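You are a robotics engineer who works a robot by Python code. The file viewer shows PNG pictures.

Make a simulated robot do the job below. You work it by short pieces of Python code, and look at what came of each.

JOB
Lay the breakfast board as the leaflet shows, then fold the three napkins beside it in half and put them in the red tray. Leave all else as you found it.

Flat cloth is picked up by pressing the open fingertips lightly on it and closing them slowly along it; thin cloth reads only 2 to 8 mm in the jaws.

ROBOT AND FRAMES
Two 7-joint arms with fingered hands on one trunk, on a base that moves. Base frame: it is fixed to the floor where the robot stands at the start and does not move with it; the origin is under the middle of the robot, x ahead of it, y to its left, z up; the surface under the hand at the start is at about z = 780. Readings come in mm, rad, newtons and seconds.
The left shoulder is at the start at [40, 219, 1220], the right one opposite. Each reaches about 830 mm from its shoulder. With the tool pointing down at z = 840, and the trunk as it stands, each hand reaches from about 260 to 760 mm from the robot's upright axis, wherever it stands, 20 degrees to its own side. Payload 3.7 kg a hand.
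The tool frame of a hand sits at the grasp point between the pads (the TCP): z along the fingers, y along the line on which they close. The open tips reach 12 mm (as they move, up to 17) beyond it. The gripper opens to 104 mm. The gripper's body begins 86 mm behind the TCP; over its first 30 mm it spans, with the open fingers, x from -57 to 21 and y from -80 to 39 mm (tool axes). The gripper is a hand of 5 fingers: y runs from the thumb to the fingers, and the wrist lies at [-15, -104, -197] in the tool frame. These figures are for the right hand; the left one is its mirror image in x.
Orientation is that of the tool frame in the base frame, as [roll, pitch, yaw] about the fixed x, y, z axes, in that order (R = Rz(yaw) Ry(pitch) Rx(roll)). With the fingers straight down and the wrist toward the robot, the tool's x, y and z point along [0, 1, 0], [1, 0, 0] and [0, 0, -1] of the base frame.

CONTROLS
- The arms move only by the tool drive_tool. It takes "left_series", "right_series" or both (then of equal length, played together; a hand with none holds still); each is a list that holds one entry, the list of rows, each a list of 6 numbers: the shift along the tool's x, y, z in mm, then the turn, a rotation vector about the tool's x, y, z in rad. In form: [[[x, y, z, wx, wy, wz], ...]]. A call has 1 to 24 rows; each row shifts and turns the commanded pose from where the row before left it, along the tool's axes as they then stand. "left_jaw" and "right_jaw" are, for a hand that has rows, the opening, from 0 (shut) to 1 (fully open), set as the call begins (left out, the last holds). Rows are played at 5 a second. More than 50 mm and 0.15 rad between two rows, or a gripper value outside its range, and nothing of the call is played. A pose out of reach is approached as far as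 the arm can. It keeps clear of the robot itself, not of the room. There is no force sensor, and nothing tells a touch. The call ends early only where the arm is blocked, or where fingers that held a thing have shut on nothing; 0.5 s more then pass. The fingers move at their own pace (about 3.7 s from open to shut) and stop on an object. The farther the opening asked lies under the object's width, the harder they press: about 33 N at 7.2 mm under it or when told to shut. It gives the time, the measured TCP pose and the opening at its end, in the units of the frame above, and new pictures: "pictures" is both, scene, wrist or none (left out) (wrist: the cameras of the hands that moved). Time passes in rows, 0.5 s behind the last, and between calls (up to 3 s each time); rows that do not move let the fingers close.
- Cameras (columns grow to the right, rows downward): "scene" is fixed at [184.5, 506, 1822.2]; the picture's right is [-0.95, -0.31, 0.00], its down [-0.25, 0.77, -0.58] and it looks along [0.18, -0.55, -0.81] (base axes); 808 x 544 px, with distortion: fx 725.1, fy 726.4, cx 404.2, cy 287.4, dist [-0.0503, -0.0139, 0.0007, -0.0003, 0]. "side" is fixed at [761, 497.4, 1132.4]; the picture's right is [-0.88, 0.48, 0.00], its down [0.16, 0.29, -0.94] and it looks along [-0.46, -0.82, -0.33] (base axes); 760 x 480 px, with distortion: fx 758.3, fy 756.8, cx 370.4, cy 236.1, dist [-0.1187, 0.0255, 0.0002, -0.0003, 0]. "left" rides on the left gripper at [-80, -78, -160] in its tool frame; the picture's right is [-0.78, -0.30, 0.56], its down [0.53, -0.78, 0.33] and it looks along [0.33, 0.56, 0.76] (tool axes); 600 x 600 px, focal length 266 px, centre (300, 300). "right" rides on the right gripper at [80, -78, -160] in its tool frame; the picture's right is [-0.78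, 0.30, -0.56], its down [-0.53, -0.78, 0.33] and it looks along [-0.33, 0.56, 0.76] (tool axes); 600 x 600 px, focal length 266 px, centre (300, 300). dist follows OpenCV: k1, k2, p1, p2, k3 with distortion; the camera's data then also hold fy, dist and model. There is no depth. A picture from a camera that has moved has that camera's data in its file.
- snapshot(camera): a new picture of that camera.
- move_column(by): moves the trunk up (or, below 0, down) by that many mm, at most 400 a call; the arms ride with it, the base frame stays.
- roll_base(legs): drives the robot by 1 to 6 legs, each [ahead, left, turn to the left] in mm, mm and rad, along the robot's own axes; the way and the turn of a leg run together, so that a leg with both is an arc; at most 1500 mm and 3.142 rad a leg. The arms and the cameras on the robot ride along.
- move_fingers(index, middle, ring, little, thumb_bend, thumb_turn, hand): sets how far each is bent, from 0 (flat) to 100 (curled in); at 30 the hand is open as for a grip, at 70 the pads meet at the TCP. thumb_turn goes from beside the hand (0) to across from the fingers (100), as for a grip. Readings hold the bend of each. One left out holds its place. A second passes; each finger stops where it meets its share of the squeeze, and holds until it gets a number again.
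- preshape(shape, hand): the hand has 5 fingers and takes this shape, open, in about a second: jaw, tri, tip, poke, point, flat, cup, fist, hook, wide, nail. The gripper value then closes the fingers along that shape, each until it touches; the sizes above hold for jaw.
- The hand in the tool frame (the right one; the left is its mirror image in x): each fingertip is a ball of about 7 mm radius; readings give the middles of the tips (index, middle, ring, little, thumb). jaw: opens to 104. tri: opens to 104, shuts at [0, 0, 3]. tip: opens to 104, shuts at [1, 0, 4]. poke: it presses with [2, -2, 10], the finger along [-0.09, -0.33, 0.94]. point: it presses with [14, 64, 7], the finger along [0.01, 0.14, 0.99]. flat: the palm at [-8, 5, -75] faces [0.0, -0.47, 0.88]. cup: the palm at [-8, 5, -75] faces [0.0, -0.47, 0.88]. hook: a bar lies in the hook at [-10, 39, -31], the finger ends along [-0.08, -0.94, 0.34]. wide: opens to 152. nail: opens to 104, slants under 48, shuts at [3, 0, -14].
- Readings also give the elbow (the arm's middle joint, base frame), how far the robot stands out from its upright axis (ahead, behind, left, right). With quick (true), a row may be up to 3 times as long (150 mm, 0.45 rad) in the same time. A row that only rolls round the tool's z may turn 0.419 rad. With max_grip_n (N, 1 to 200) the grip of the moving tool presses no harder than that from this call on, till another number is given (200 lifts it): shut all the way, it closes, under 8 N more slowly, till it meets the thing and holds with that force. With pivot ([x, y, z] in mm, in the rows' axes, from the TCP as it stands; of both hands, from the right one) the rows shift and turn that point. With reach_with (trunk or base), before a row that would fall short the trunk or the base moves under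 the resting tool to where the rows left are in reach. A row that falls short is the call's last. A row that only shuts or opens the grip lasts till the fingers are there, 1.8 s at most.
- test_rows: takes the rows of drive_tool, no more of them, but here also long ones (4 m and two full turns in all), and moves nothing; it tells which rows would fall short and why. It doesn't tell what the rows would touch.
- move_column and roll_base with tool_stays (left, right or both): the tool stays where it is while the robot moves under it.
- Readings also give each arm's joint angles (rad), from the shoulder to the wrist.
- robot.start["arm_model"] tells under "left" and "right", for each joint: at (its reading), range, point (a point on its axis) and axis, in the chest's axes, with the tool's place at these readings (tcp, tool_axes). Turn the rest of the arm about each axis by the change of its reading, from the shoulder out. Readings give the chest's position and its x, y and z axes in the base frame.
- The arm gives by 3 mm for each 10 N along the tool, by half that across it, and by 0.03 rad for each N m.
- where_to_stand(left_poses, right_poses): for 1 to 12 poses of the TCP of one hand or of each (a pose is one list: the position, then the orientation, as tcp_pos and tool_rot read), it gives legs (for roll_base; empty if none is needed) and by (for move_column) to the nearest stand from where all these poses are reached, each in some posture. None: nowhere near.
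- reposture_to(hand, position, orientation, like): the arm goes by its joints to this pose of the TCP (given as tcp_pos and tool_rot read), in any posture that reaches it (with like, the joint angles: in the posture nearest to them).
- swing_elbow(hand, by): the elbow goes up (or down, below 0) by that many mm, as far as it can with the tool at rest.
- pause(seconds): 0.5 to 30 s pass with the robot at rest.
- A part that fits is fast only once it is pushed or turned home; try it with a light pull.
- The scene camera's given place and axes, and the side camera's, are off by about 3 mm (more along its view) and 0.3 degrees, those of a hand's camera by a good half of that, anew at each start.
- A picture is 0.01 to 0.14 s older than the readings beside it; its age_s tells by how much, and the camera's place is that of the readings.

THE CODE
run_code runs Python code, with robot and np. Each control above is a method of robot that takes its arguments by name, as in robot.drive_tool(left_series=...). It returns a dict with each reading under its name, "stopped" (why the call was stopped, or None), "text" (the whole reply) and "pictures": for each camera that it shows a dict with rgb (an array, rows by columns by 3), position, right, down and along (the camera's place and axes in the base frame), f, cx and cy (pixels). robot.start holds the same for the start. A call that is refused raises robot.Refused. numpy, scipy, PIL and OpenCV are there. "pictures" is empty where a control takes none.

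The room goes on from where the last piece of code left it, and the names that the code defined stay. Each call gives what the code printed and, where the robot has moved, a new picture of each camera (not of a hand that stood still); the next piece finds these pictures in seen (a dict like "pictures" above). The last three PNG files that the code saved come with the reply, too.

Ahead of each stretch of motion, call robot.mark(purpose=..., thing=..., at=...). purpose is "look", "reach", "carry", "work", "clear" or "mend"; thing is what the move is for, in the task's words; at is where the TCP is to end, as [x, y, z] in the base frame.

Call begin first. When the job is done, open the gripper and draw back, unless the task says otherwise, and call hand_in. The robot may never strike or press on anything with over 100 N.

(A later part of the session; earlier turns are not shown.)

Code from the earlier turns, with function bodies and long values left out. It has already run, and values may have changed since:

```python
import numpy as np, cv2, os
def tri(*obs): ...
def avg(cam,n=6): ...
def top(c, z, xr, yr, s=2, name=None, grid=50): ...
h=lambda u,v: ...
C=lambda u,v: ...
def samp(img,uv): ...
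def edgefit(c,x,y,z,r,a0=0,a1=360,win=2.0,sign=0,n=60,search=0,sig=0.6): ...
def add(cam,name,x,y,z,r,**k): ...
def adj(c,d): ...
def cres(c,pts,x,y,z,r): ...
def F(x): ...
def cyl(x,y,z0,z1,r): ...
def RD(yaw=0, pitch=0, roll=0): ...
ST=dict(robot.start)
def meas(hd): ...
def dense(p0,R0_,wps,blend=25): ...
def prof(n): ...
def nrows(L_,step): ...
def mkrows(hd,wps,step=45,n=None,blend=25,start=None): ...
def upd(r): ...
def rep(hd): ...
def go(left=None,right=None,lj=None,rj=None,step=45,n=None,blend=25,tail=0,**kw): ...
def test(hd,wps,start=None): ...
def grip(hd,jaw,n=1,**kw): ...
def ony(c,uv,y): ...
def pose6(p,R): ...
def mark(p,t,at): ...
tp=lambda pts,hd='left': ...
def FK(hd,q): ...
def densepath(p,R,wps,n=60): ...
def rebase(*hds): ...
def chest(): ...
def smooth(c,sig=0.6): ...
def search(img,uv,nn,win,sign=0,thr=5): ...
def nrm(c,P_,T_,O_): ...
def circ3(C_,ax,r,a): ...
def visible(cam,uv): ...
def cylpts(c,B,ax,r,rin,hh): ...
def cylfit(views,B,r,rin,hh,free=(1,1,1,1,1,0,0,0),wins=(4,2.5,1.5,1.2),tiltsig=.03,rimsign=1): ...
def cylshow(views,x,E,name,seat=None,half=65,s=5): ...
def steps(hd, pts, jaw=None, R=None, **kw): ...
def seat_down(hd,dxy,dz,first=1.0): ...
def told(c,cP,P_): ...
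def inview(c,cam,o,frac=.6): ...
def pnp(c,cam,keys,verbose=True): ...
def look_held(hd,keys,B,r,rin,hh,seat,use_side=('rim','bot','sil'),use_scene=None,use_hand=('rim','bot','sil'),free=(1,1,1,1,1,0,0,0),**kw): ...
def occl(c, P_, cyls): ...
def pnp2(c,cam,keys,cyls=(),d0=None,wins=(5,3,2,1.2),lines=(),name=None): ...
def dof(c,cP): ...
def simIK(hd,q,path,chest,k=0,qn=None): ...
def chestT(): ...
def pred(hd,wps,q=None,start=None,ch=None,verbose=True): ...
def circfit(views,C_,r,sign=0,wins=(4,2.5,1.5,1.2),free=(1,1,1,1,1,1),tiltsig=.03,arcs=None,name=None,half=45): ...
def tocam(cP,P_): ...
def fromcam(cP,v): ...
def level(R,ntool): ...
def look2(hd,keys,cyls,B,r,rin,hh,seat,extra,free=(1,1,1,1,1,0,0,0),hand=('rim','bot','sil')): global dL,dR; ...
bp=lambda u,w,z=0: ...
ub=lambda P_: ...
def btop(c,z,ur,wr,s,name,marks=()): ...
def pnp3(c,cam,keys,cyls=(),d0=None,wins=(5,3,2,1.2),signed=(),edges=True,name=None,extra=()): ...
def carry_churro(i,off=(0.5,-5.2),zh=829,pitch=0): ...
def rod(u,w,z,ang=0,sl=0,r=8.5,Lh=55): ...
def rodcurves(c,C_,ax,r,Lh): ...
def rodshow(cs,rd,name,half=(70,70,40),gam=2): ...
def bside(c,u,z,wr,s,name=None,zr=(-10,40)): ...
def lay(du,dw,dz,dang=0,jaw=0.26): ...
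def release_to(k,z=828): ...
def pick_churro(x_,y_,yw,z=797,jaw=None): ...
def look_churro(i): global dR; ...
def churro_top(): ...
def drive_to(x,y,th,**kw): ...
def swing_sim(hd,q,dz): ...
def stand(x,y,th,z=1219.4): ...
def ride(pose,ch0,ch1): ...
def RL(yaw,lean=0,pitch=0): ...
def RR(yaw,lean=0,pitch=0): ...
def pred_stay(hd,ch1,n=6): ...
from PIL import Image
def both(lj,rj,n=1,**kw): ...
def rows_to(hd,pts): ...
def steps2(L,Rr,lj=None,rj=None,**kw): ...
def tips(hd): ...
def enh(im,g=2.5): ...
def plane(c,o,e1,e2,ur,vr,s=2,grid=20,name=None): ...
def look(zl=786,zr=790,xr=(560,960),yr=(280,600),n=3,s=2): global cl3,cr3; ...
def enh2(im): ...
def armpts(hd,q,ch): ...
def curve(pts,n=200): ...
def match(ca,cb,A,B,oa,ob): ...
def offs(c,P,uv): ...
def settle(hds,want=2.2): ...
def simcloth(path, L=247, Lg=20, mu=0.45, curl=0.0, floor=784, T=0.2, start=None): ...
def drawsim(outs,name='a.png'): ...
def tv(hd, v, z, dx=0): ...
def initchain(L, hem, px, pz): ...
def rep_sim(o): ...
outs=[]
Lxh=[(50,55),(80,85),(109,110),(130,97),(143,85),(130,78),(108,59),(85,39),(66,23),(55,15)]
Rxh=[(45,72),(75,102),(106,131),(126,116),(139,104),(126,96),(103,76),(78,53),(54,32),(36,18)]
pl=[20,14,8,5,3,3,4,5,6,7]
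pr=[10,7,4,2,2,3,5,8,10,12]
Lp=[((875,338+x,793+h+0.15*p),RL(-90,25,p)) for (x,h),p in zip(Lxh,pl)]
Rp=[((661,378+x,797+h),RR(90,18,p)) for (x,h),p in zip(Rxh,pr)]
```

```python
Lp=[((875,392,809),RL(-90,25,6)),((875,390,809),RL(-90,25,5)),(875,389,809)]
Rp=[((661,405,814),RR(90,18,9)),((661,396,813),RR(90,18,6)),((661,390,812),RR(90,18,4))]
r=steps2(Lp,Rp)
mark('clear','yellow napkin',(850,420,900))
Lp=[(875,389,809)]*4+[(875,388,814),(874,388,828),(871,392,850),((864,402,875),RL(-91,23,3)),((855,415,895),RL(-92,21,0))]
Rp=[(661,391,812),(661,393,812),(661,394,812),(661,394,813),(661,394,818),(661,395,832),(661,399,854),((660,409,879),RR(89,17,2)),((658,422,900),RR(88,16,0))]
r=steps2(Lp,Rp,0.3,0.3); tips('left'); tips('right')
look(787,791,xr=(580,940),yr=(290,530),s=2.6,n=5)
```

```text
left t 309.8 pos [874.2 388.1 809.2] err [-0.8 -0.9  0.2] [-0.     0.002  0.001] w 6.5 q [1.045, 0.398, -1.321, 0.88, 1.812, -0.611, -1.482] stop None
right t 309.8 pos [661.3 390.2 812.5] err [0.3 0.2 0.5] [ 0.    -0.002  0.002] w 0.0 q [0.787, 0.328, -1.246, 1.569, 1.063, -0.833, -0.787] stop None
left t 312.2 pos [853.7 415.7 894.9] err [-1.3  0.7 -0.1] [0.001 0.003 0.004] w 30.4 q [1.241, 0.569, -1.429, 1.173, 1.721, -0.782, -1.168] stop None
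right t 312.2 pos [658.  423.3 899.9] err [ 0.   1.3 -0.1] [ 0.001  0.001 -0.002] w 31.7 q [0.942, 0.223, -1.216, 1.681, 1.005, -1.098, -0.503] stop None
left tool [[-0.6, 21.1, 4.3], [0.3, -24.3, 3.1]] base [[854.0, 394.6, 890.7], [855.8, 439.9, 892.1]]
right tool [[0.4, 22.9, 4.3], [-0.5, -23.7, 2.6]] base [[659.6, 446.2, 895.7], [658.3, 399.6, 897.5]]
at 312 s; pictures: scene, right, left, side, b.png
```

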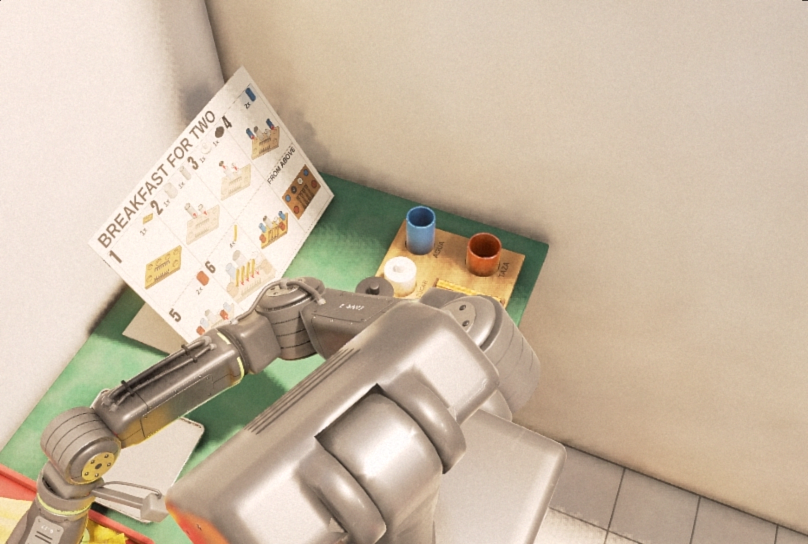

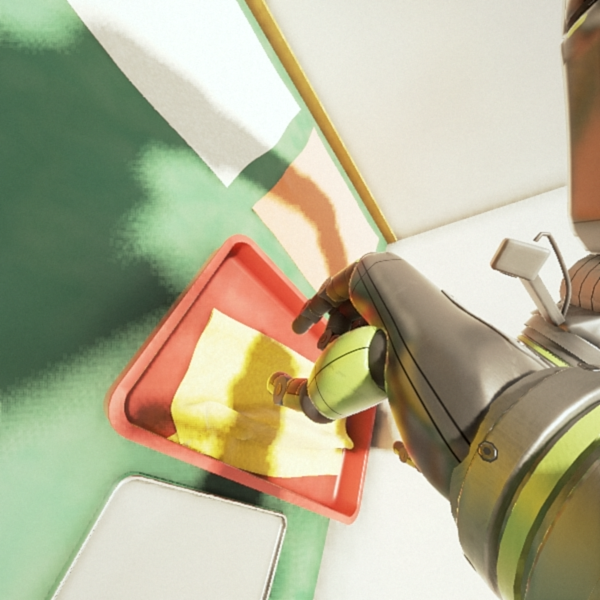

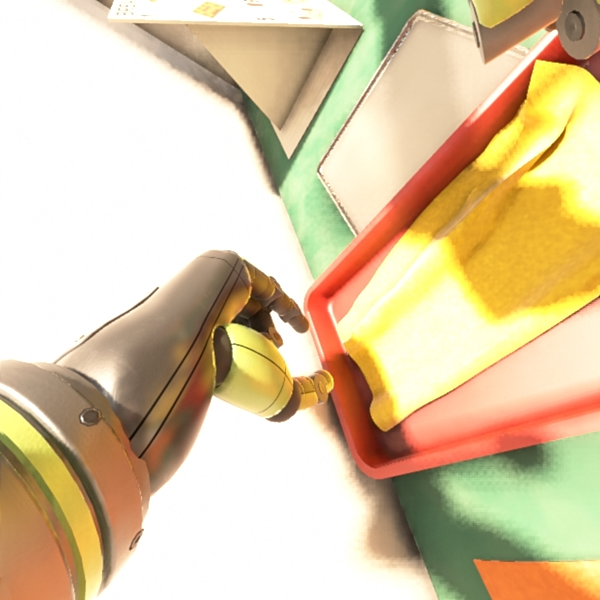

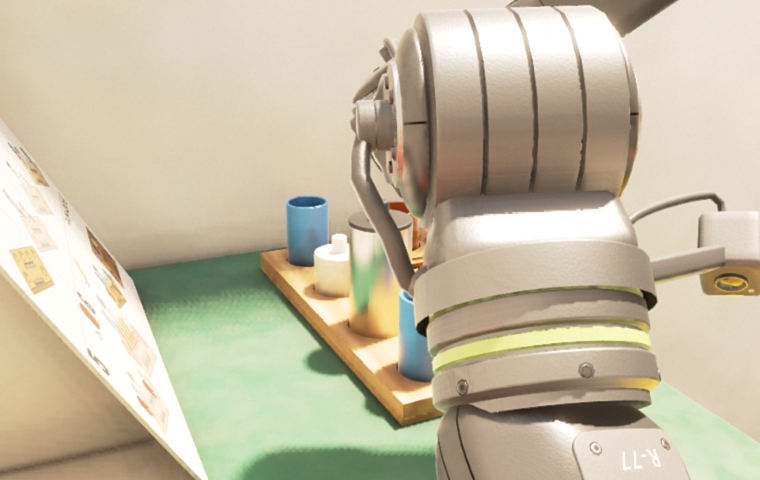

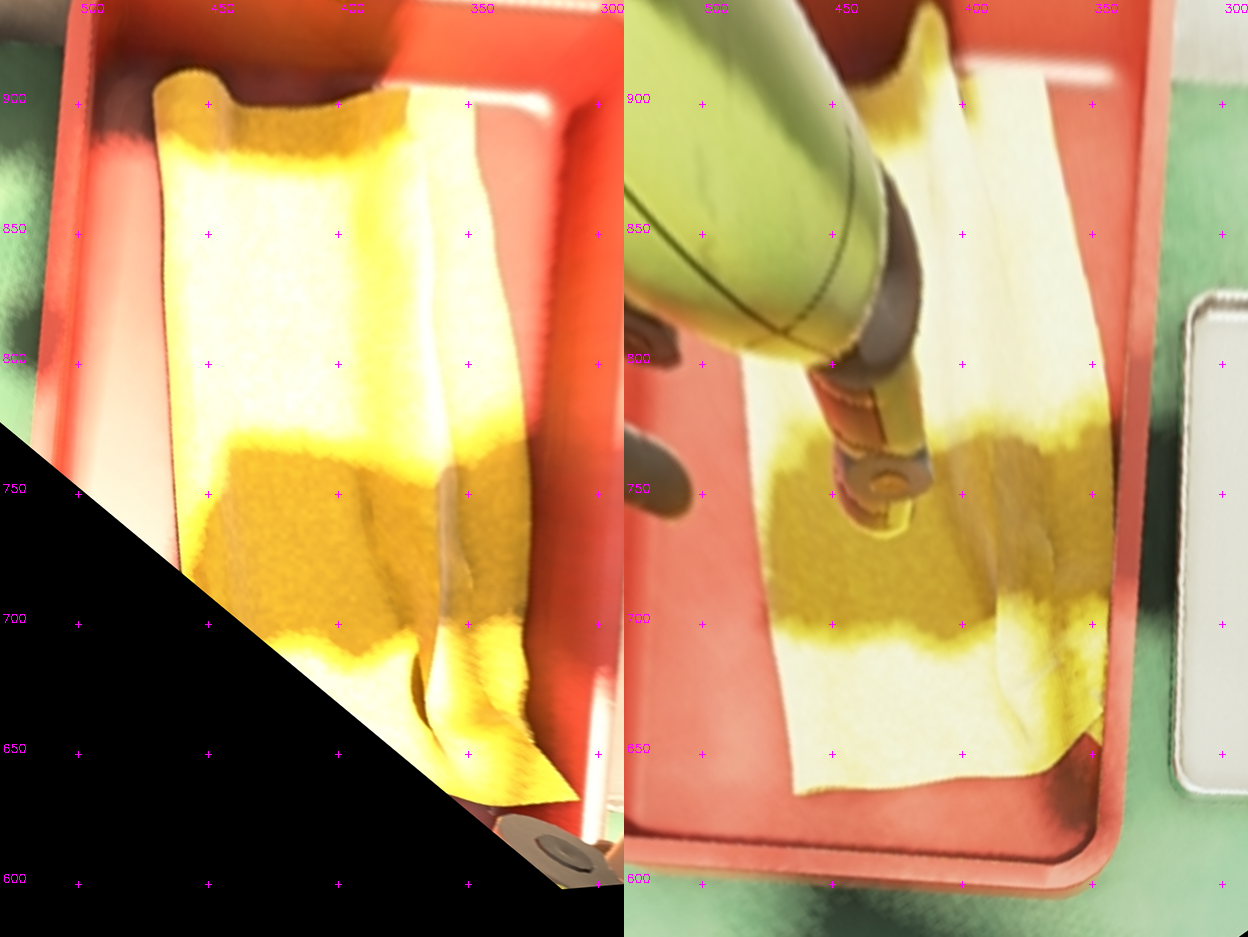

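```python
cl3=avg('left',10); cr3=avg('right',10)
Image.fromarray(enh(cv2.resize(cl3['rgb'][40:450,320:600],None,fx=3.2,fy=3.2,interpolation=cv2.INTER_CUBIC),2.0)).save('a.png')
Image.fromarray(enh(cv2.resize(cr3['rgb'][295:500,140:380],None,fx=5.5,fy=5.5,interpolation=cv2.INTER_CUBIC),2.5)).save('b.png')
cs=avg('scene',8)
Image.fromarray(enh(cv2.resize(cs['rgb'][470:544,0:170],None,fx=7,fy=7,interpolation=cv2.INTER_CUBIC),2)).save('c.png')
```

```text
at 312 s; pictures: a.png, b.png, c.png
```

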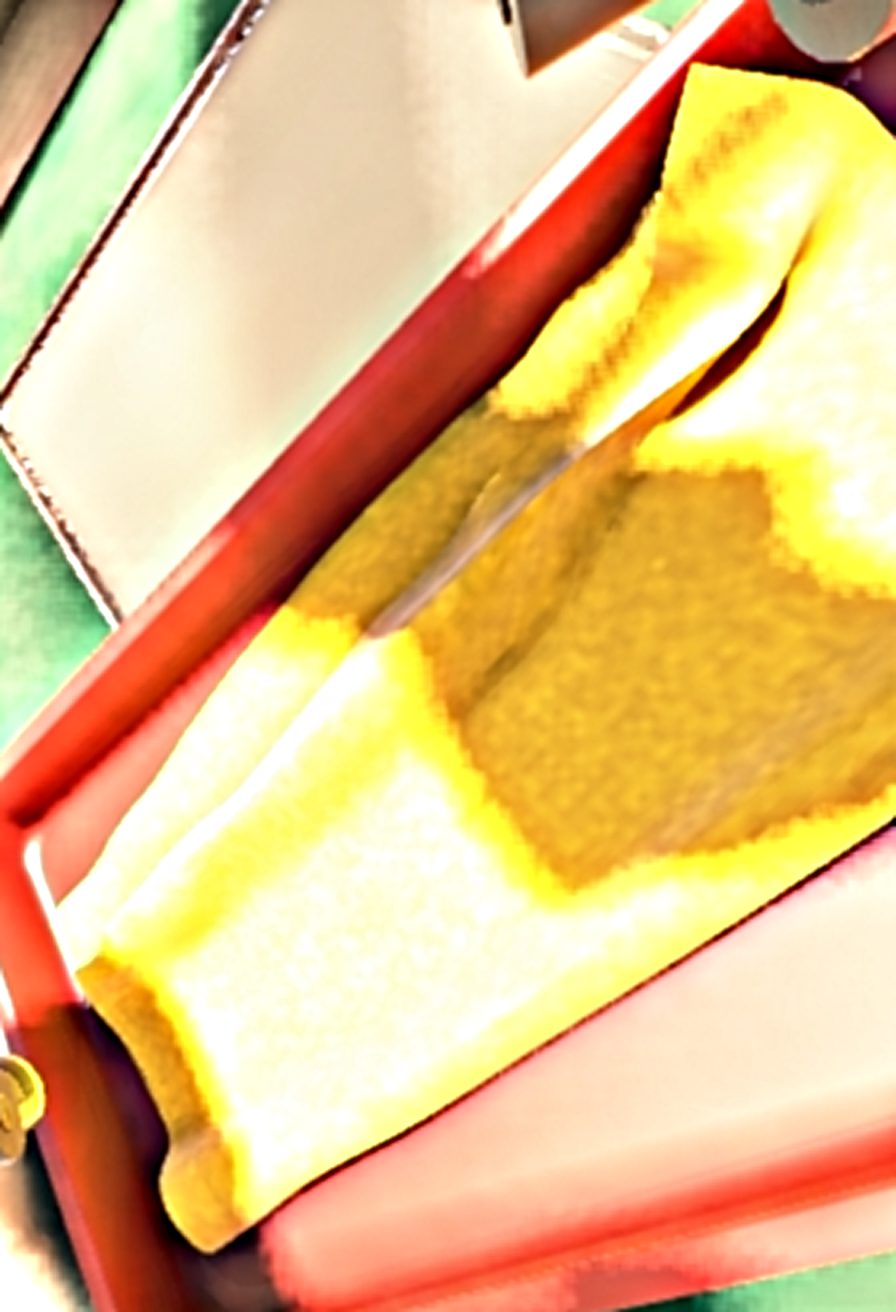

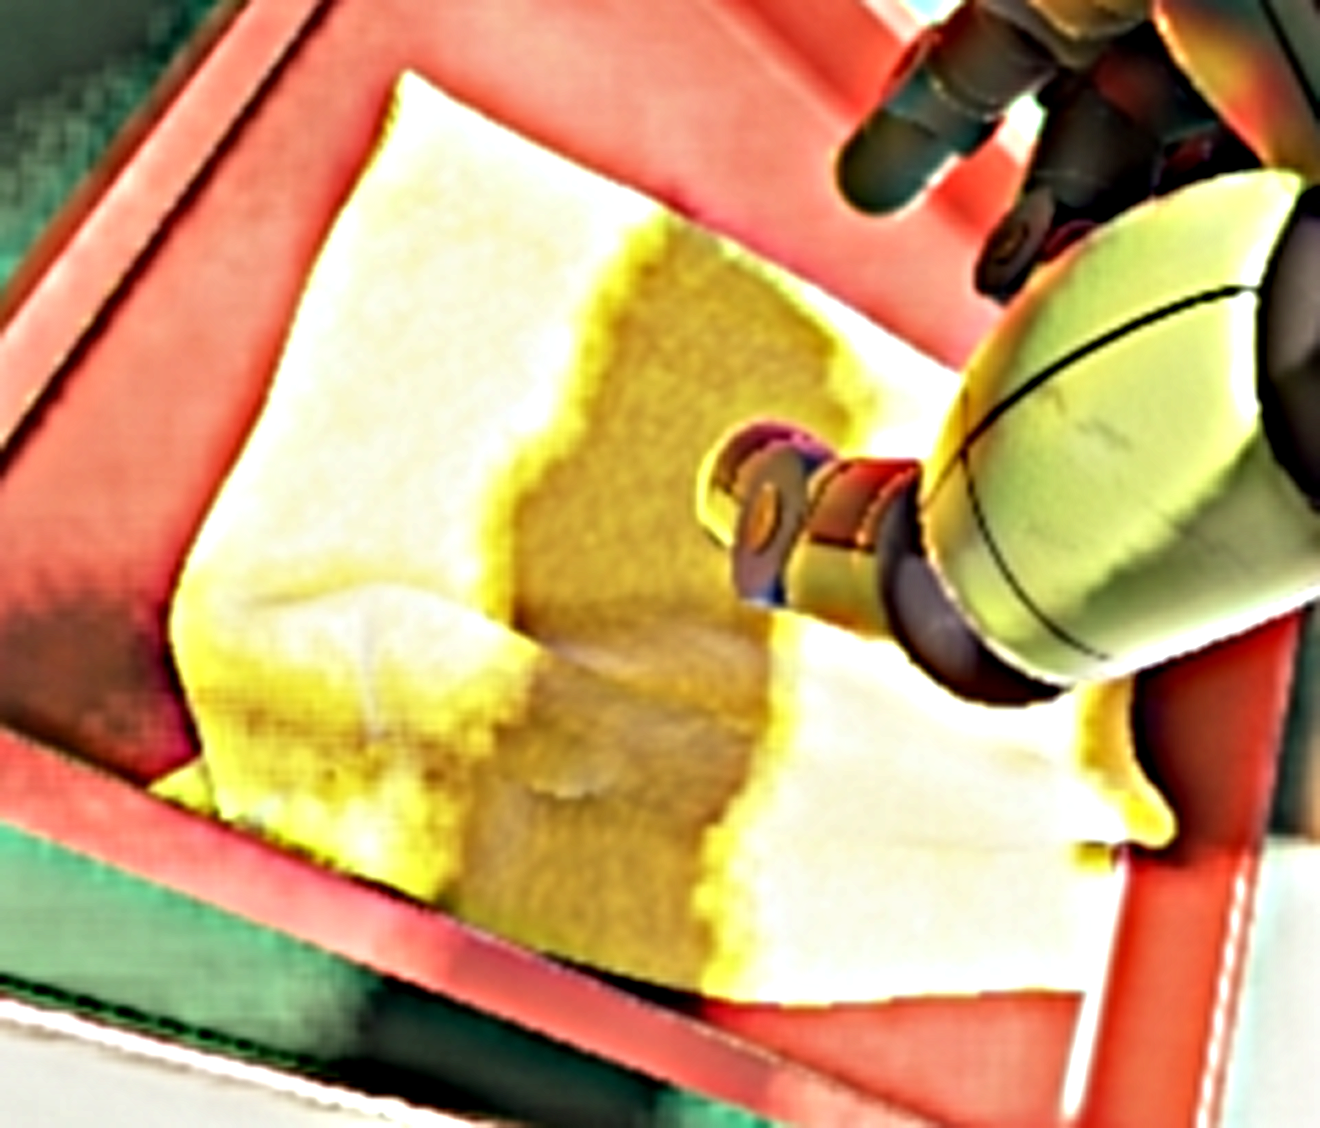

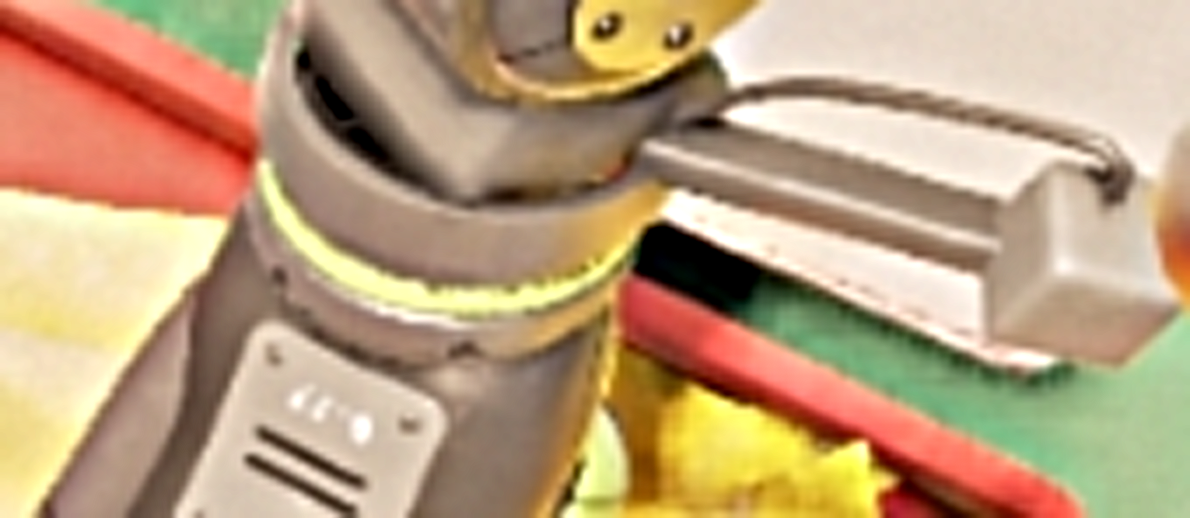

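```python
ch0=chestT(); print(ST['trunk travel left (down, up)'],ST['robot x, y, heading'])
def ywall(x): return 329-0.078*(x-755)+181
def tp2(hd,v,z):
    x=(868 if hd=='left' else 648)-0.078*(v-90); return (x,ywall(x)-v,z)
for st in ((220,470,-0.2),(220,490,-0.25),(220,500,-0.15)):
    ch1=stand(*st); print(st)
    for hd,Rf,R0_,p0 in (('left',RL(-94,22),RL(-94,11),(874,608,791)),('right',RR(86,16),RR(86,8),(650,640,796))):
        p1=ride(meas(hd),ch0,ch1); print(hd,p1[0].round())
        pred(hd,[((p0[0],p0[1],830),R0_),(p0,None),(tp2(hd,20,955),Rf),(tp2(hd,178,897),None),(tp2(hd,85,810),None)],None,p1,ch1)
```

```text
[-458.0, 14.0] [219.3, 377.8, -0.147]
(220, 470, -0.2)
left [854. 472. 896.]
[874. 608. 830.] q [ 1.14  0.55 -1.29  0.65  1.99 -1.08 -1.68] elb [ 583.  773. 1108.] ey 773.0 787.0 ez 1108.0 margin j4 0.61 res 0.0
[874. 608. 791.] q [ 1.1   0.44 -1.27  0.42  2.03 -1.09 -1.84] elb [ 585.  740. 1092.] ey 740.0 773.0 ez 1092.0 margin j4 0.39 res 0.0
[873. 481. 955.] q [ 1.34  0.58 -1.41  1.16  1.75 -0.86 -1.14] elb [ 597.  778. 1161.] ey 740.0 786.0 ez 1092.0 margin j4 0.39 res 0.0
[861. 324. 897.] q [ 1.29  0.13 -1.48  0.78  1.66 -0.73 -1.08] elb [ 605.  637. 1135.] ey 637.0 778.0 ez 1135.0 margin j2 0.53 res 0.0
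[868. 416. 810.] q [ 1.12  0.28 -1.4   0.77  1.75 -0.68 -1.38] elb [ 590.  689. 1087.] ey 637.0 689.0 ez 1087.0 margin j2 0.53 res 0.0
right [659. 491. 901.]
[650. 640. 830.] q [ 0.89 -0.24 -1.31  1.1   1.01 -0.97 -0.58] elb [ 467.  293. 1033.] ey 146.0 293.0 ez 1031.0 margin j2 0.16 res 0.0
[650. 640. 796.] q [ 0.85 -0.26 -1.33  1.    1.01 -0.9  -0.65] elb [ 459.  300. 1024.] ey 293.0 300.0 ez 1024.0 margin j2 0.14 res 0.0
[653. 498. 955.] q [ 1.02  0.2  -1.17  1.74  1.07 -1.2  -0.46] elb [ 473.  149. 1064.] ey 149.0 300.0 ez 1024.0 margin j2 0.14 res 0.0
[641. 341. 897.] q [ 0.86  0.63 -1.08  1.84  1.28 -1.07 -0.81] elb [ 385.   37. 1055.] ey 37.0 149.0 ez 1053.0 margin j2 0.60 res 0.0
[648. 433. 810.] q [ 0.77  0.36 -1.21  1.61  1.04 -0.93 -0.76] elb [ 407.  112. 1008.] ey 37.0 112.0 ez 1008.0 margin j4 0.67 res 0.0
(220, 490, -0.25)
left [854. 460. 896.]
[874. 608. 830.] q [ 1.12  0.63 -1.3   0.77  1.99 -1.02 -1.6 ] elb [ 590.  799. 1107.] ey 775.0 802.0 ez 1107.0 margin j4 0.73 res 0.0
[874. 608. 791.] q [ 1.07  0.54 -1.28  0.6   2.01 -1.02 -1.73] elb [ 590.  774. 1089.] ey 774.0 799.0 ez 1089.0 margin j4 0.56 res 0.0
[873. 481. 955.] q [ 1.34  0.62 -1.43  1.2   1.71 -0.84 -1.07] elb [ 609.  791. 1162.] ey 774.0 802.0 ez 1089.0 margin j4 0.56 res 0.0
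[861. 324. 897.] q [ 1.29  0.15 -1.48  0.8   1.63 -0.72 -1.02] elb [ 614.  646. 1136.] ey 646.0 791.0 ez 1136.0 margin j2 0.56 res 0.0
[868. 416. 810.] q [ 1.11  0.32 -1.41  0.81  1.72 -0.65 -1.3 ] elb [ 600.  703. 1088.] ey 646.0 703.0 ez 1088.0 margin j2 0.56 res 0.0
right [660. 489. 901.]
[650. 640. 830.] q [ 0.89 -0.23 -1.32  1.11  1.04 -0.98 -0.62] elb [ 458.  299. 1033.] ey 154.0 299.0 ez 1030.0 margin j2 0.17 res 0.0
[650. 640. 796.] q [ 0.84 -0.25 -1.33  1.01  1.04 -0.91 -0.7 ] elb [ 450.  307. 1023.] ey 299.0 307.0 ez 1023.0 margin j2 0.15 res 0.0
[653. 498. 955.] q [ 1.03  0.2  -1.17  1.72  1.11 -1.2  -0.52] elb [ 458.  158. 1066.] ey 158.0 307.0 ez 1023.0 margin j2 0.15 res 0.0
[641. 341. 897.] q [ 0.88  0.61 -1.08  1.79  1.33 -1.09 -0.89] elb [ 369.   54. 1056.] ey 54.0 158.0 ez 1055.0 margin j2 0.60 res 0.0
[648. 433. 810.] q [ 0.78  0.35 -1.21  1.58  1.09 -0.94 -0.84] elb [ 393.  126. 1009.] ey 54.0 126.0 ez 1009.0 margin j4 0.72 res 0.0
(220, 500, -0.15)
left [853. 534. 896.]
[874. 608. 830.] q [ 1.17  0.39 -1.3   0.52  1.97 -1.09 -1.69] elb [ 582.  771. 1108.] ey 771.0 823.0 ez 1108.0 margin j4 0.49 res 0.0
[874. 608. 791.] q [ 1.16  0.2  -1.25  0.12  2.02 -1.13 -1.94] elb [ 585.  712. 1100.] ey 703.0 771.0 ez 1100.0 margin j4 0.03 res 2.1
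[873. 481. 955.] q [ 1.67 -0.24 -1.18  0.08  1.93 -1.69 -2.6 ] elb [ 575.  575. 1258.] ey 575.0 712.0 ez 1100.0 margin j4 0.05 res 219.2
[861. 324. 897.] q [ 1.68 -0.33 -0.88  0.07  1.53 -1.63 -2.84] elb [ 563.  553. 1264.] ey 552.0 573.0 ez 1259.0 margin j4 0.04 res 257.6
[868. 416. 810.] q [ 1.52 -0.35 -1.43  0.07  2.33 -1.46 -2.92] elb [ 559.  541. 1208.] ey 541.0 553.0 ez 1182.0 margin j4 0.03 res 302.4
right [658. 543. 901.]
[650. 640. 830.] q [ 0.88 -0.09 -1.29  1.25  1.   -0.99 -0.53] elb [ 475.  287. 1024.] ey 188.0 287.0 ez 1024.0 margin j2 0.32 res 0.0
[650. 640. 796.] q [ 0.84 -0.1  -1.31  1.17  1.   -0.92 -0.6 ] elb [ 467.  294. 1014.] ey 287.0 294.0 ez 1014.0 margin j2 0.30 res 0.0
[653. 498. 955.] q [ 1.01  0.34 -1.13  1.82  1.1  -1.2  -0.46] elb [ 471.  150. 1065.] ey 150.0 294.0 ez 1014.0 margin j2 0.30 res 0.0
[641. 341. 897.] q [ 0.83  0.77 -1.04  1.88  1.34 -1.04 -0.86] elb [ 376.   45. 1066.] ey 45.0 150.0 ez 1060.0 margin j4 0.62 res 0.0
[648. 433. 810.] q [ 0.74  0.49 -1.17  1.68  1.08 -0.92 -0.79] elb [ 403.  116. 1013.] ey 45.0 116.0 ez 1013.0 margin j4 0.63 res 0.0
at 312 s; pictures: none, as the robot has not moved
```

```python
mark('reach','cream napkin',(874,605,830))
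drive_to(214,485,-0.225); print(ST['left_elbow'],ST['right_elbow'])
r=go(left=[((862,545,885),RL(-94,15,0.5)),((872,603,838),RL(-95,11,0.9))],right=[((655,570,890),RR(85,11,0.4)),((652,640,843),RR(84,7,0.6))],lj=0.55,rj=0.55,blend=30)
tips('left'); tips('right'); print(ST['left_elbow'],ST['right_elbow'])
look(782,785,xr=(580,960),yr=(480,800),s=2.2,n=4)
```

```text
None [210.3, 483.6, -0.224] [849.3, 474.9, 894.9] [653.7, 496.7, 899.8]
[590.1, 782.2, 1132.9] [441.9, 154.2, 1041.8]
left t 316.2 pos [872.5 601.9 838.3] err [ 0.5 -1.1  0.3] [-0.001 -0.002 -0.001] w 56.9 q [1.14, 0.569, -1.272, 0.705, 1.974, -1.077, -1.642] stop None
right t 316.2 pos [651.5 638.3 843.4] err [-0.5 -1.7  0.4] [ 0.004 -0.    -0.003] w 55.5 q [1.068, -0.18, -1.52, 1.152, 1.216, -0.84, -0.45] stop None
left tool [[0.2, 34.7, 4.6], [0.5, -37.5, 3.0]] base [[870.5, 567.2, 834.4], [876.9, 639.1, 834.8]]
right tool [[-0.4, 35.6, 3.5], [-0.4, -36.7, 3.0]] base [[656.2, 673.7, 840.5], [648.3, 601.8, 839.9]]
[581.1, 785.0, 1110.1] [484.0, 277.2, 1073.1]
at 316 s; pictures: scene, right, left, side, b.png
```

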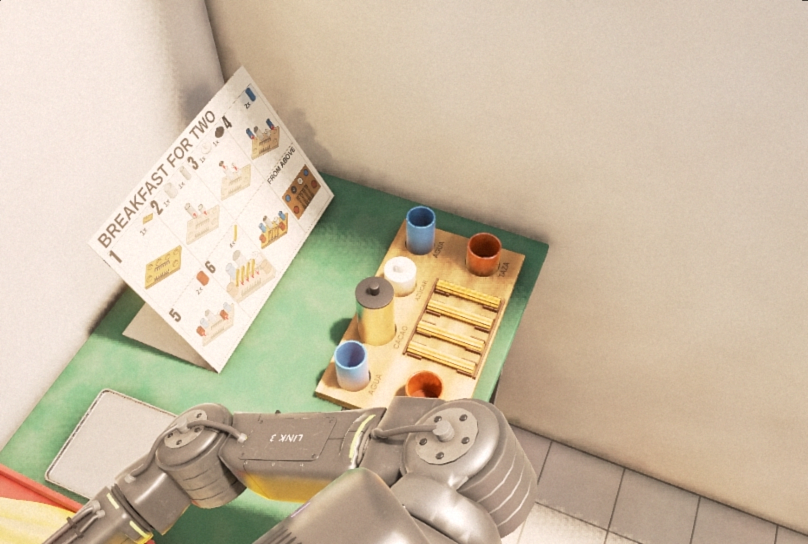

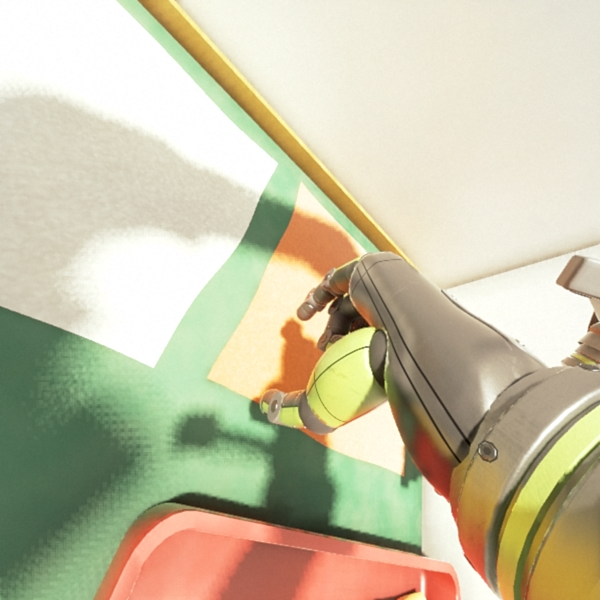

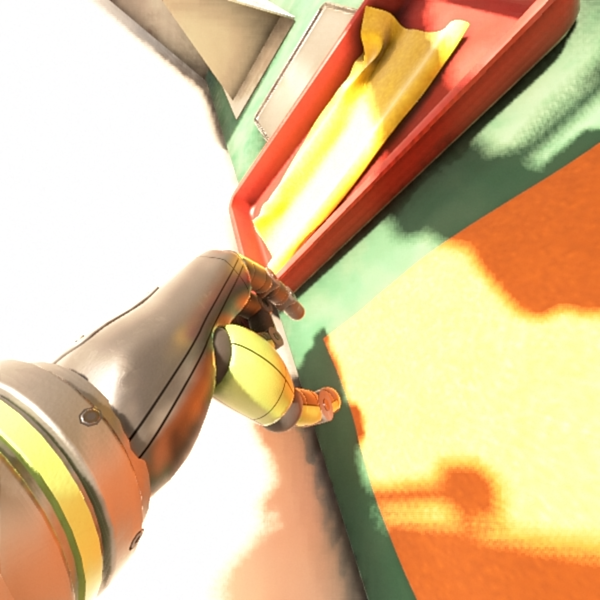

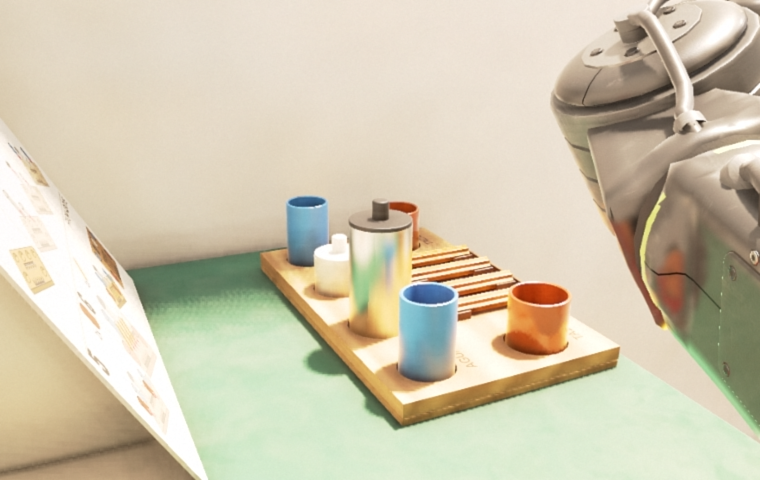

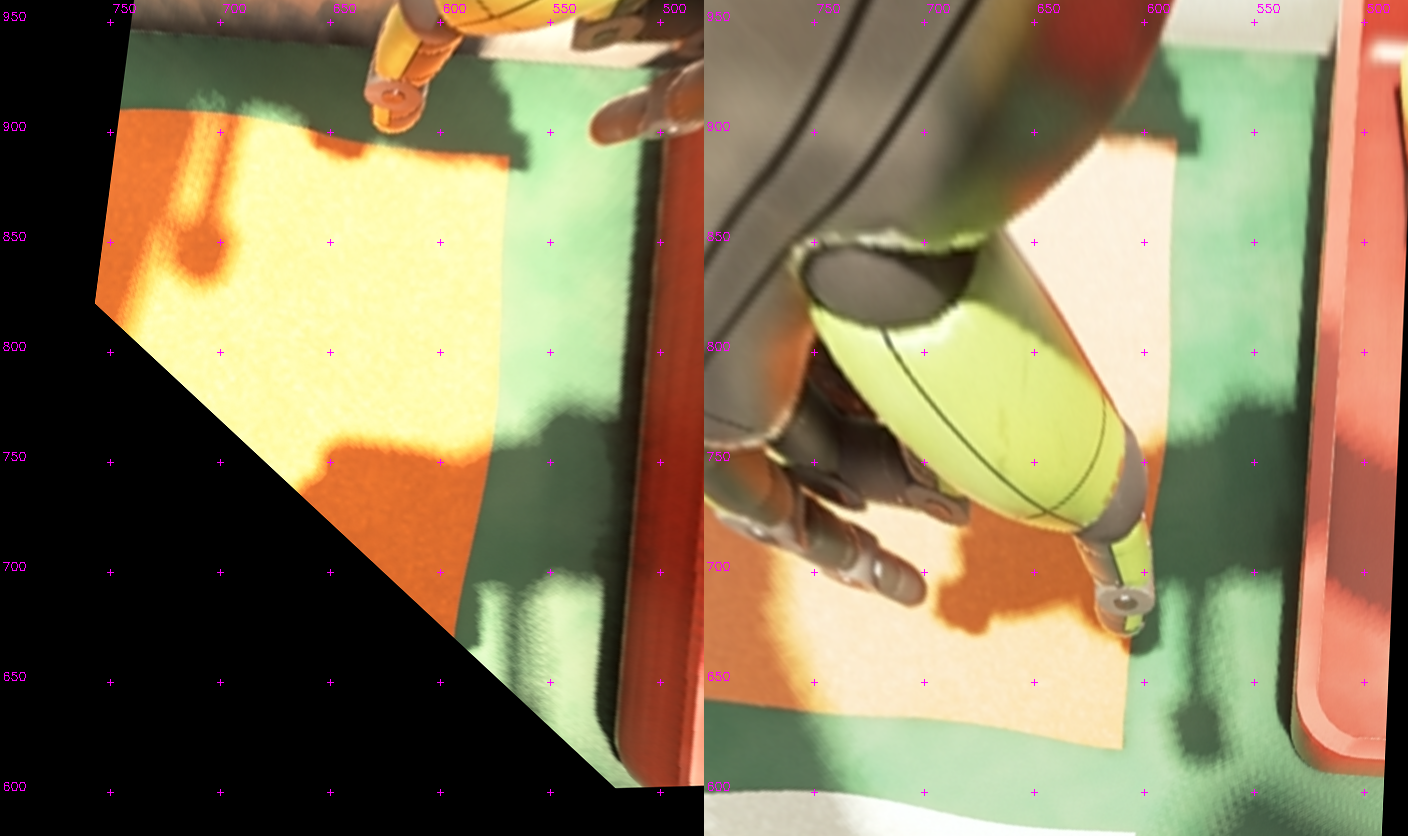

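```python
Image.fromarray(enh(cv2.resize(cl3['rgb'][0:280,230:510],None,fx=4,fy=4,interpolation=cv2.INTER_CUBIC),2.0)).save('c.png')
rebase()
mark('reach','cream napkin',(867,606,790))
Rl=RL(-95,10,1.1); Rr=RR(82,6,0.5)
r=go(left=[((867,606,806),Rl),((867,606,790),Rl)],right=[((648,644,810),Rr),((648,644,794),Rr)],n=5,blend=5); settle(['left','right']); tips('left'); tips('right')
mark('work','cream napkin',(867,606,790))
r=both(0,0,n=10,max_grip_n=7); tips('left'); tips('right')
cl3=avg('left',3); cr3=avg('right',3)
a=cv2.resize(cl3['rgb'][260:480,220:440],None,fx=3.4,fy=3.4,interpolation=cv2.INTER_CUBIC)
b=cv2.resize(cr3['rgb'][250:470,170:390],None,fx=3.4,fy=3.4,interpolation=cv2.INTER_CUBIC)
Image.fromarray(np.hstack([a,b])).save('a.png')
```

```text
left t 317.7 pos [867.  605.5 791.2] err [ 0.  -0.5  1.2] [ 0.002 -0.001  0.   ] w 57.6 q [1.086, 0.452, -1.222, 0.459, 1.993, -1.101, -1.81] stop None
right t 317.7 pos [648.2 644.7 798.2] err [0.2 0.7 4.2] [-0.001 -0.005  0.003] w 56.2 q [0.984, -0.234, -1.543, 1.012, 1.196, -0.773, -0.504] stop None
left t 318.4 pos [868.  605.4 791. ] err [ 1.  -0.6  2. ] [ 0.007 -0.     0.   ] w 58.2 q [1.089, 0.447, -1.223, 0.45, 1.99, -1.101, -1.81] stop None
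right t 318.4 pos [648.5 644.4 798.6] err [0.5 0.4 2.6] [ 0.003 -0.005  0.004] w 57.9 q [0.984, -0.23, -1.541, 1.014, 1.199, -0.771, -0.508] stop None
left tool [[0.2, 34.7, 4.6], [0.3, -37.3, 2.8]] base [[866.0, 570.7, 786.9], [872.0, 642.5, 787.8]]
right tool [[0.2, 34.9, 3.6], [0.2, -35.7, 3.0]] base [[653.4, 679.0, 795.4], [643.8, 609.0, 795.1]]
left t 323.5 pos [868.2 607.1 790.2] err [1.2 1.1 1.2] [ 0.006  0.    -0.   ] w 2.0 q [1.087, 0.45, -1.222, 0.452, 1.99, -1.101, -1.813] stop None
right t 323.5 pos [648.6 646.1 799.3] err [0.6 2.1 3.3] [ 0.001 -0.004  0.004] w 0.0 q [0.986, -0.232, -1.539, 1.016, 1.197, -0.773, -0.504] stop None
left tool [[-4.2, -9.5, 0.3], [0.3, -19.0, 1.8]] base [[865.0, 616.9, 789.1], [870.5, 625.9, 788.2]]
right tool [[0.3, 5.7, 4.1], [-0.2, -10.3, 3.6]] base [[649.5, 651.8, 795.3], [647.8, 635.9, 795.6]]
at 324 s; pictures: scene, right, left, side, c.png, a.png
```

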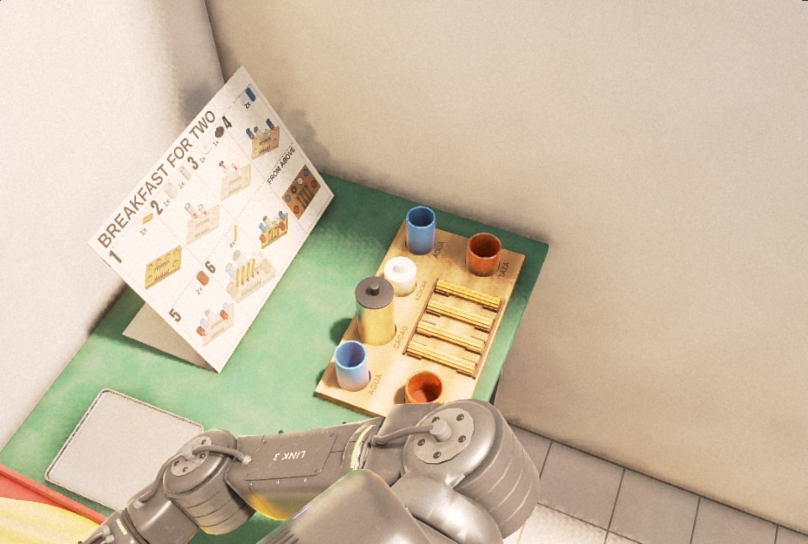

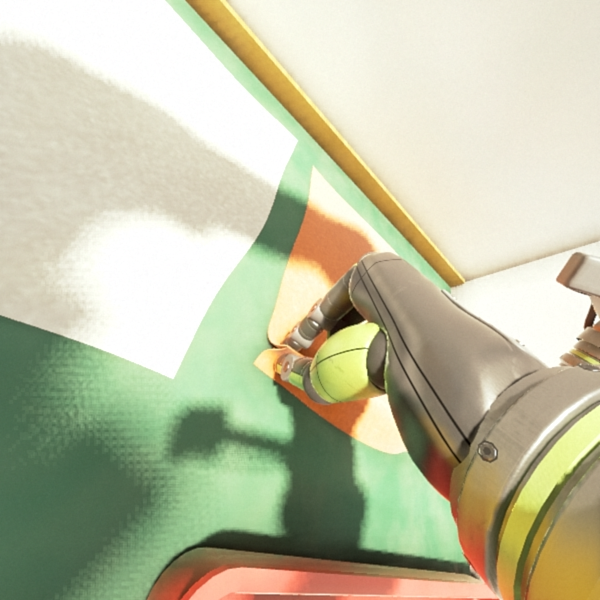

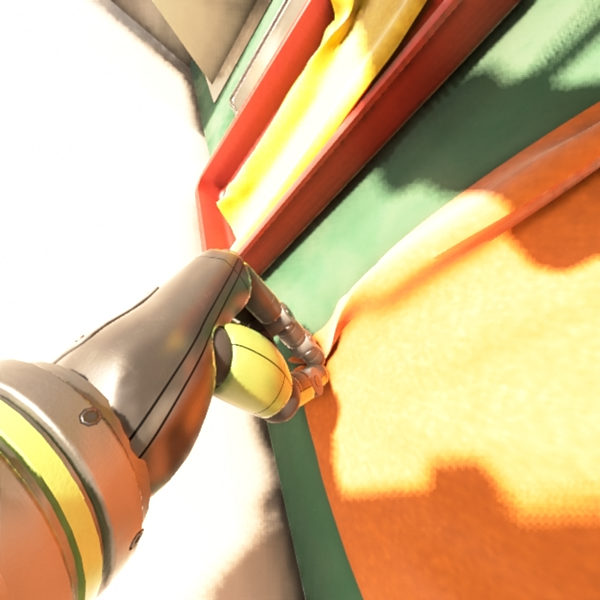

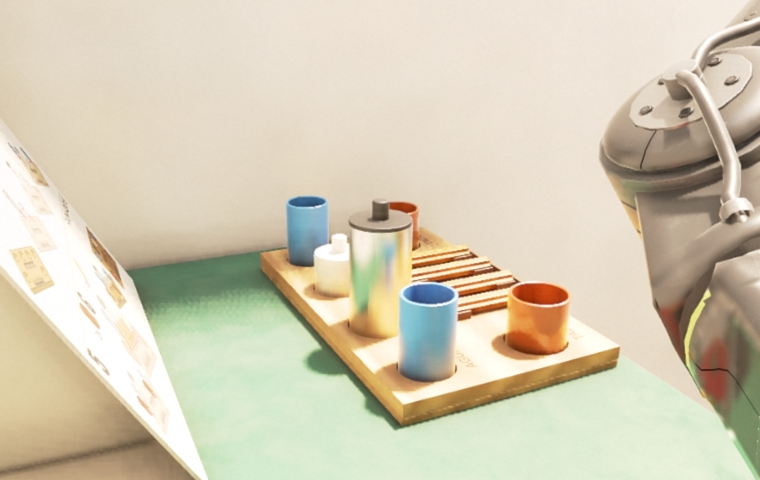

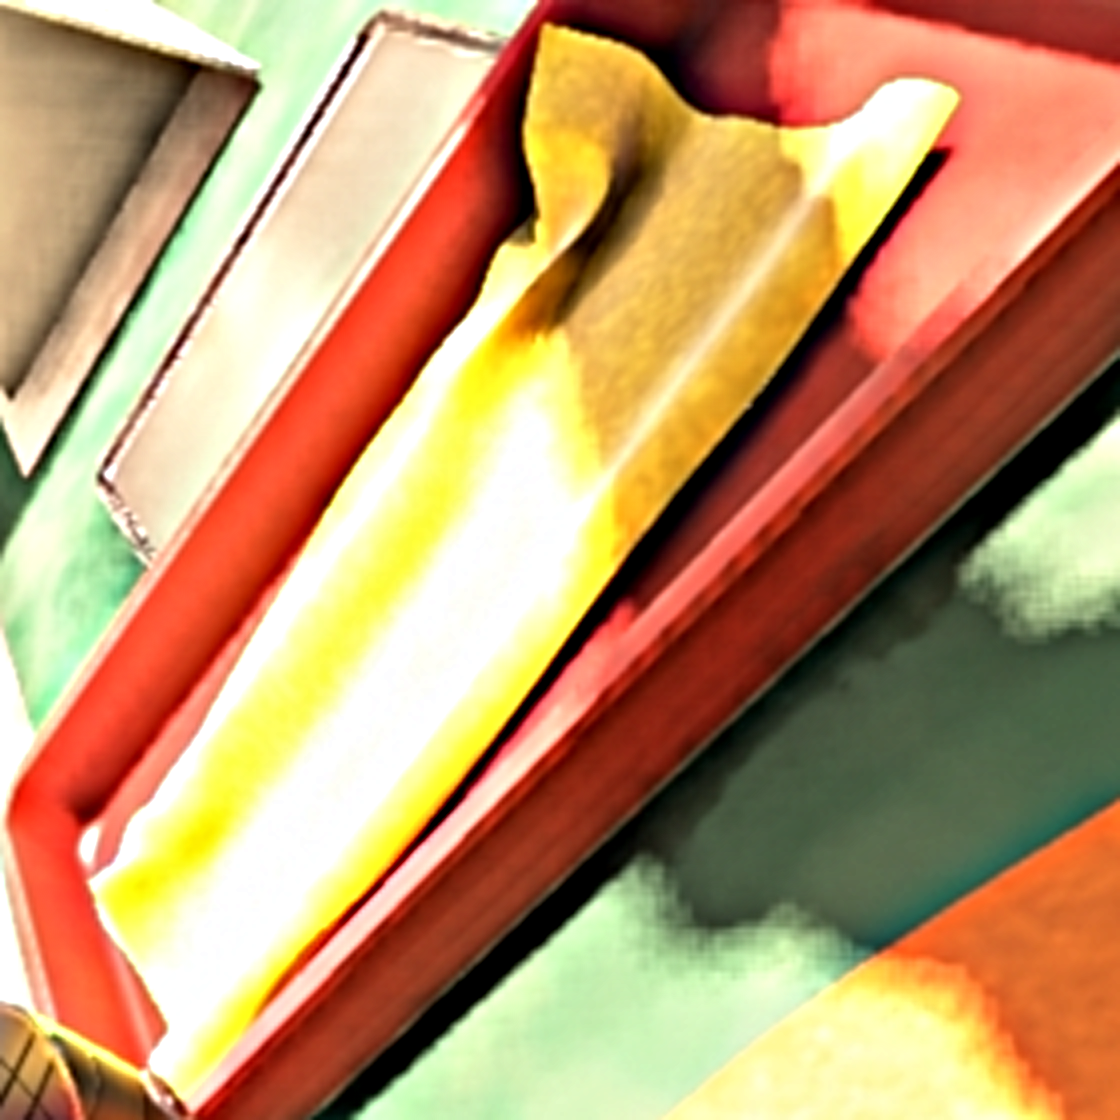

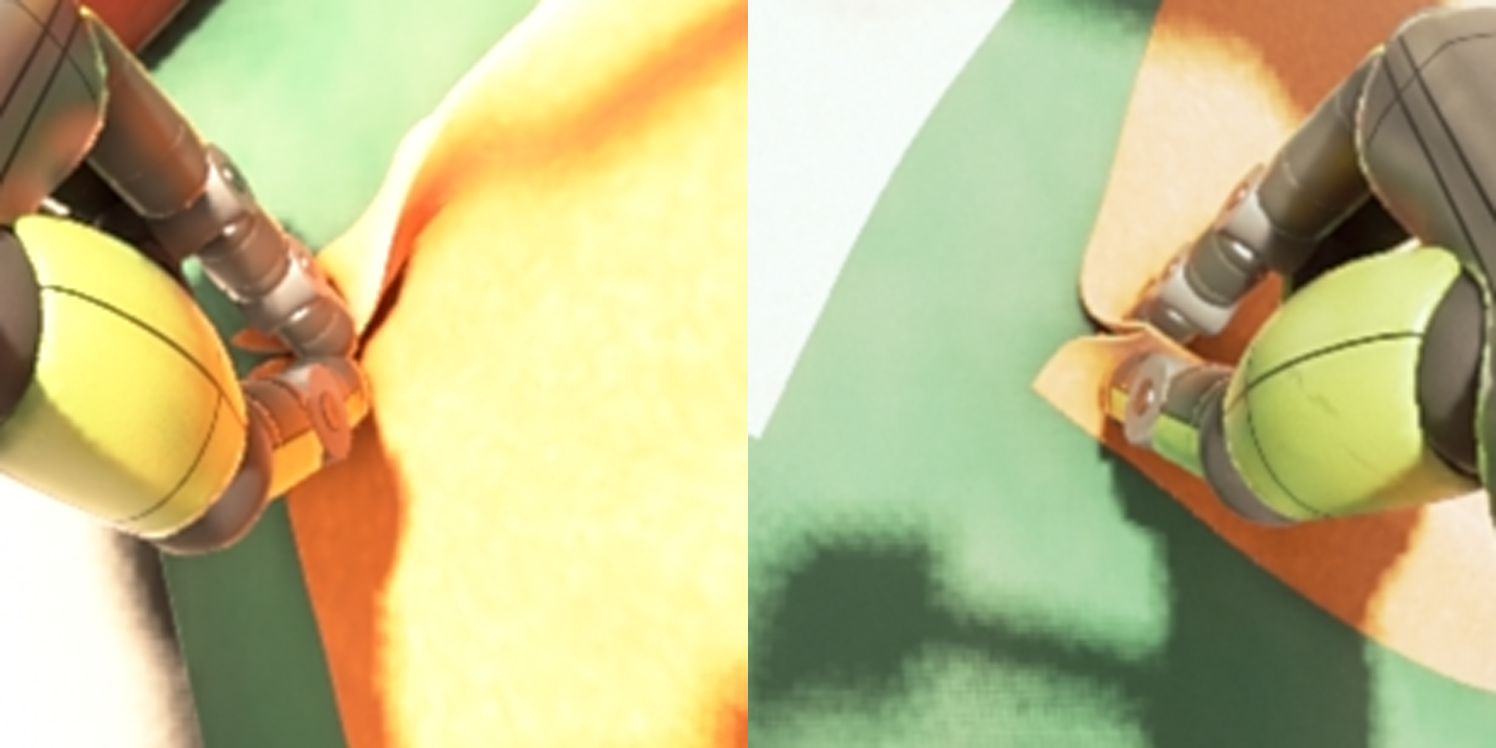

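```python
r=steps2([(867,606,792),(867,606,798),(867,604,810)],[(648,644,798),(648,644,804),(648,642,816)],0,0,max_grip_n=9); tips('left'); tips('right')
cl3=avg('left',3); cr3=avg('right',3)
a=cv2.resize(cl3['rgb'][260:480,220:440],None,fx=3.4,fy=3.4,interpolation=cv2.INTER_CUBIC)
b=cv2.resize(cr3['rgb'][250:470,170:390],None,fx=3.4,fy=3.4,interpolation=cv2.INTER_CUBIC)
Image.fromarray(np.hstack([a,b])).save('a.png')
t1=top(cl3,782,(740,940),(520,720),4,grid=20); Image.fromarray(t1).save('b.png')
```

```text
left t 325.3 pos [866.1 605.  810. ] err [-0.9  1.   0. ] [ 0.002  0.    -0.002] w 0.0 q [1.093, 0.527, -1.227, 0.616, 1.965, -1.089, -1.709] stop stopped in row 3 (left hand): the held thing left the tool; the commanded pose is now the measured one
right t 325.3 pos [648.1 641.7 815.9] err [ 0.1 -0.3 -0.1] [-0.003 -0.001  0.004] w 0.0 q [1.014, -0.208, -1.529, 1.084, 1.185, -0.812, -0.457] stop stopped in row 3 (left hand): the held thing left the tool; the commanded pose is now the measured one
time: 325.3
left_tcp_pos: [866.1, 605.0, 810.0]
left_tool_rot: [3.124, -0.174, -0.086]
left_width: 0.0
left_shape: tip
left_bend: [69.0, 93.0, 95.0, 96.0, 70.0, 100.0]
left_fingertips: [[-2.3, 2.7, 4.1], [8.6, -3.9, -46.5], [24.9, -6.2, -54.3], [37.2, -9.1, -62.0], [-0.2, -9.8, 4.2]]
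left_joint angles: [1.093, 0.527, -1.227, 0.616, 1.965, -1.089, -1.709]
left_elbow: [579.1, 773.3, 1096.2]
right_tcp_pos: [648.1, 641.7, 815.9]
right_tool_rot: [3.136, 0.106, 3.005]
right_width: 0.0
right_shape: tip
right_bend: [68.0, 100.0, 100.0, 100.0, 70.0, 100.0]
right_fingertips: [[2.8, 4.9, 4.4], [-8.9, -1.1, -58.6], [-24.3, -4.6, -64.9], [-36.8, -5.8, -71.4], [1.3, -9.9, 4.5]]
right_joint angles: [1.014, -0.208, -1.529, 1.084, 1.185, -0.812, -0.457]
right_elbow: [476.0, 286.8, 1059.1]
left joints allow a turn about the tool's z of: [0.175, -0.698]
right joints allow a turn about the tool's z of: [1.047, -0.349]
trunk travel left (down, up): [-457.0, 14.0]
robot x, y, heading: [210.3, 483.6, -0.224]
stands out: [660.0, 300.0, 440.0, 280.0]
chest position: [216.3, 486.0, 1219.9]
chest axes: [[0.9756, -0.2196, -0.0031], [0.2196, 0.9756, -0.0021], [0.0035, 0.0014, 1.0]]
stopped in row 3 (left hand): the held thing left the tool; the commanded pose is now the measured one
left tool [[-2.3, 2.7, 4.1], [-0.2, -9.8, 4.2]] base [[864.3, 602.4, 805.6], [867.5, 614.6, 805.7]]
right tool [[2.8, 4.9, 4.4], [1.3, -9.9, 4.5]] base [[646.5, 646.9, 811.3], [646.0, 632.0, 811.2]]
at 325 s; pictures: scene, right, left, side, a.png, b.png
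```

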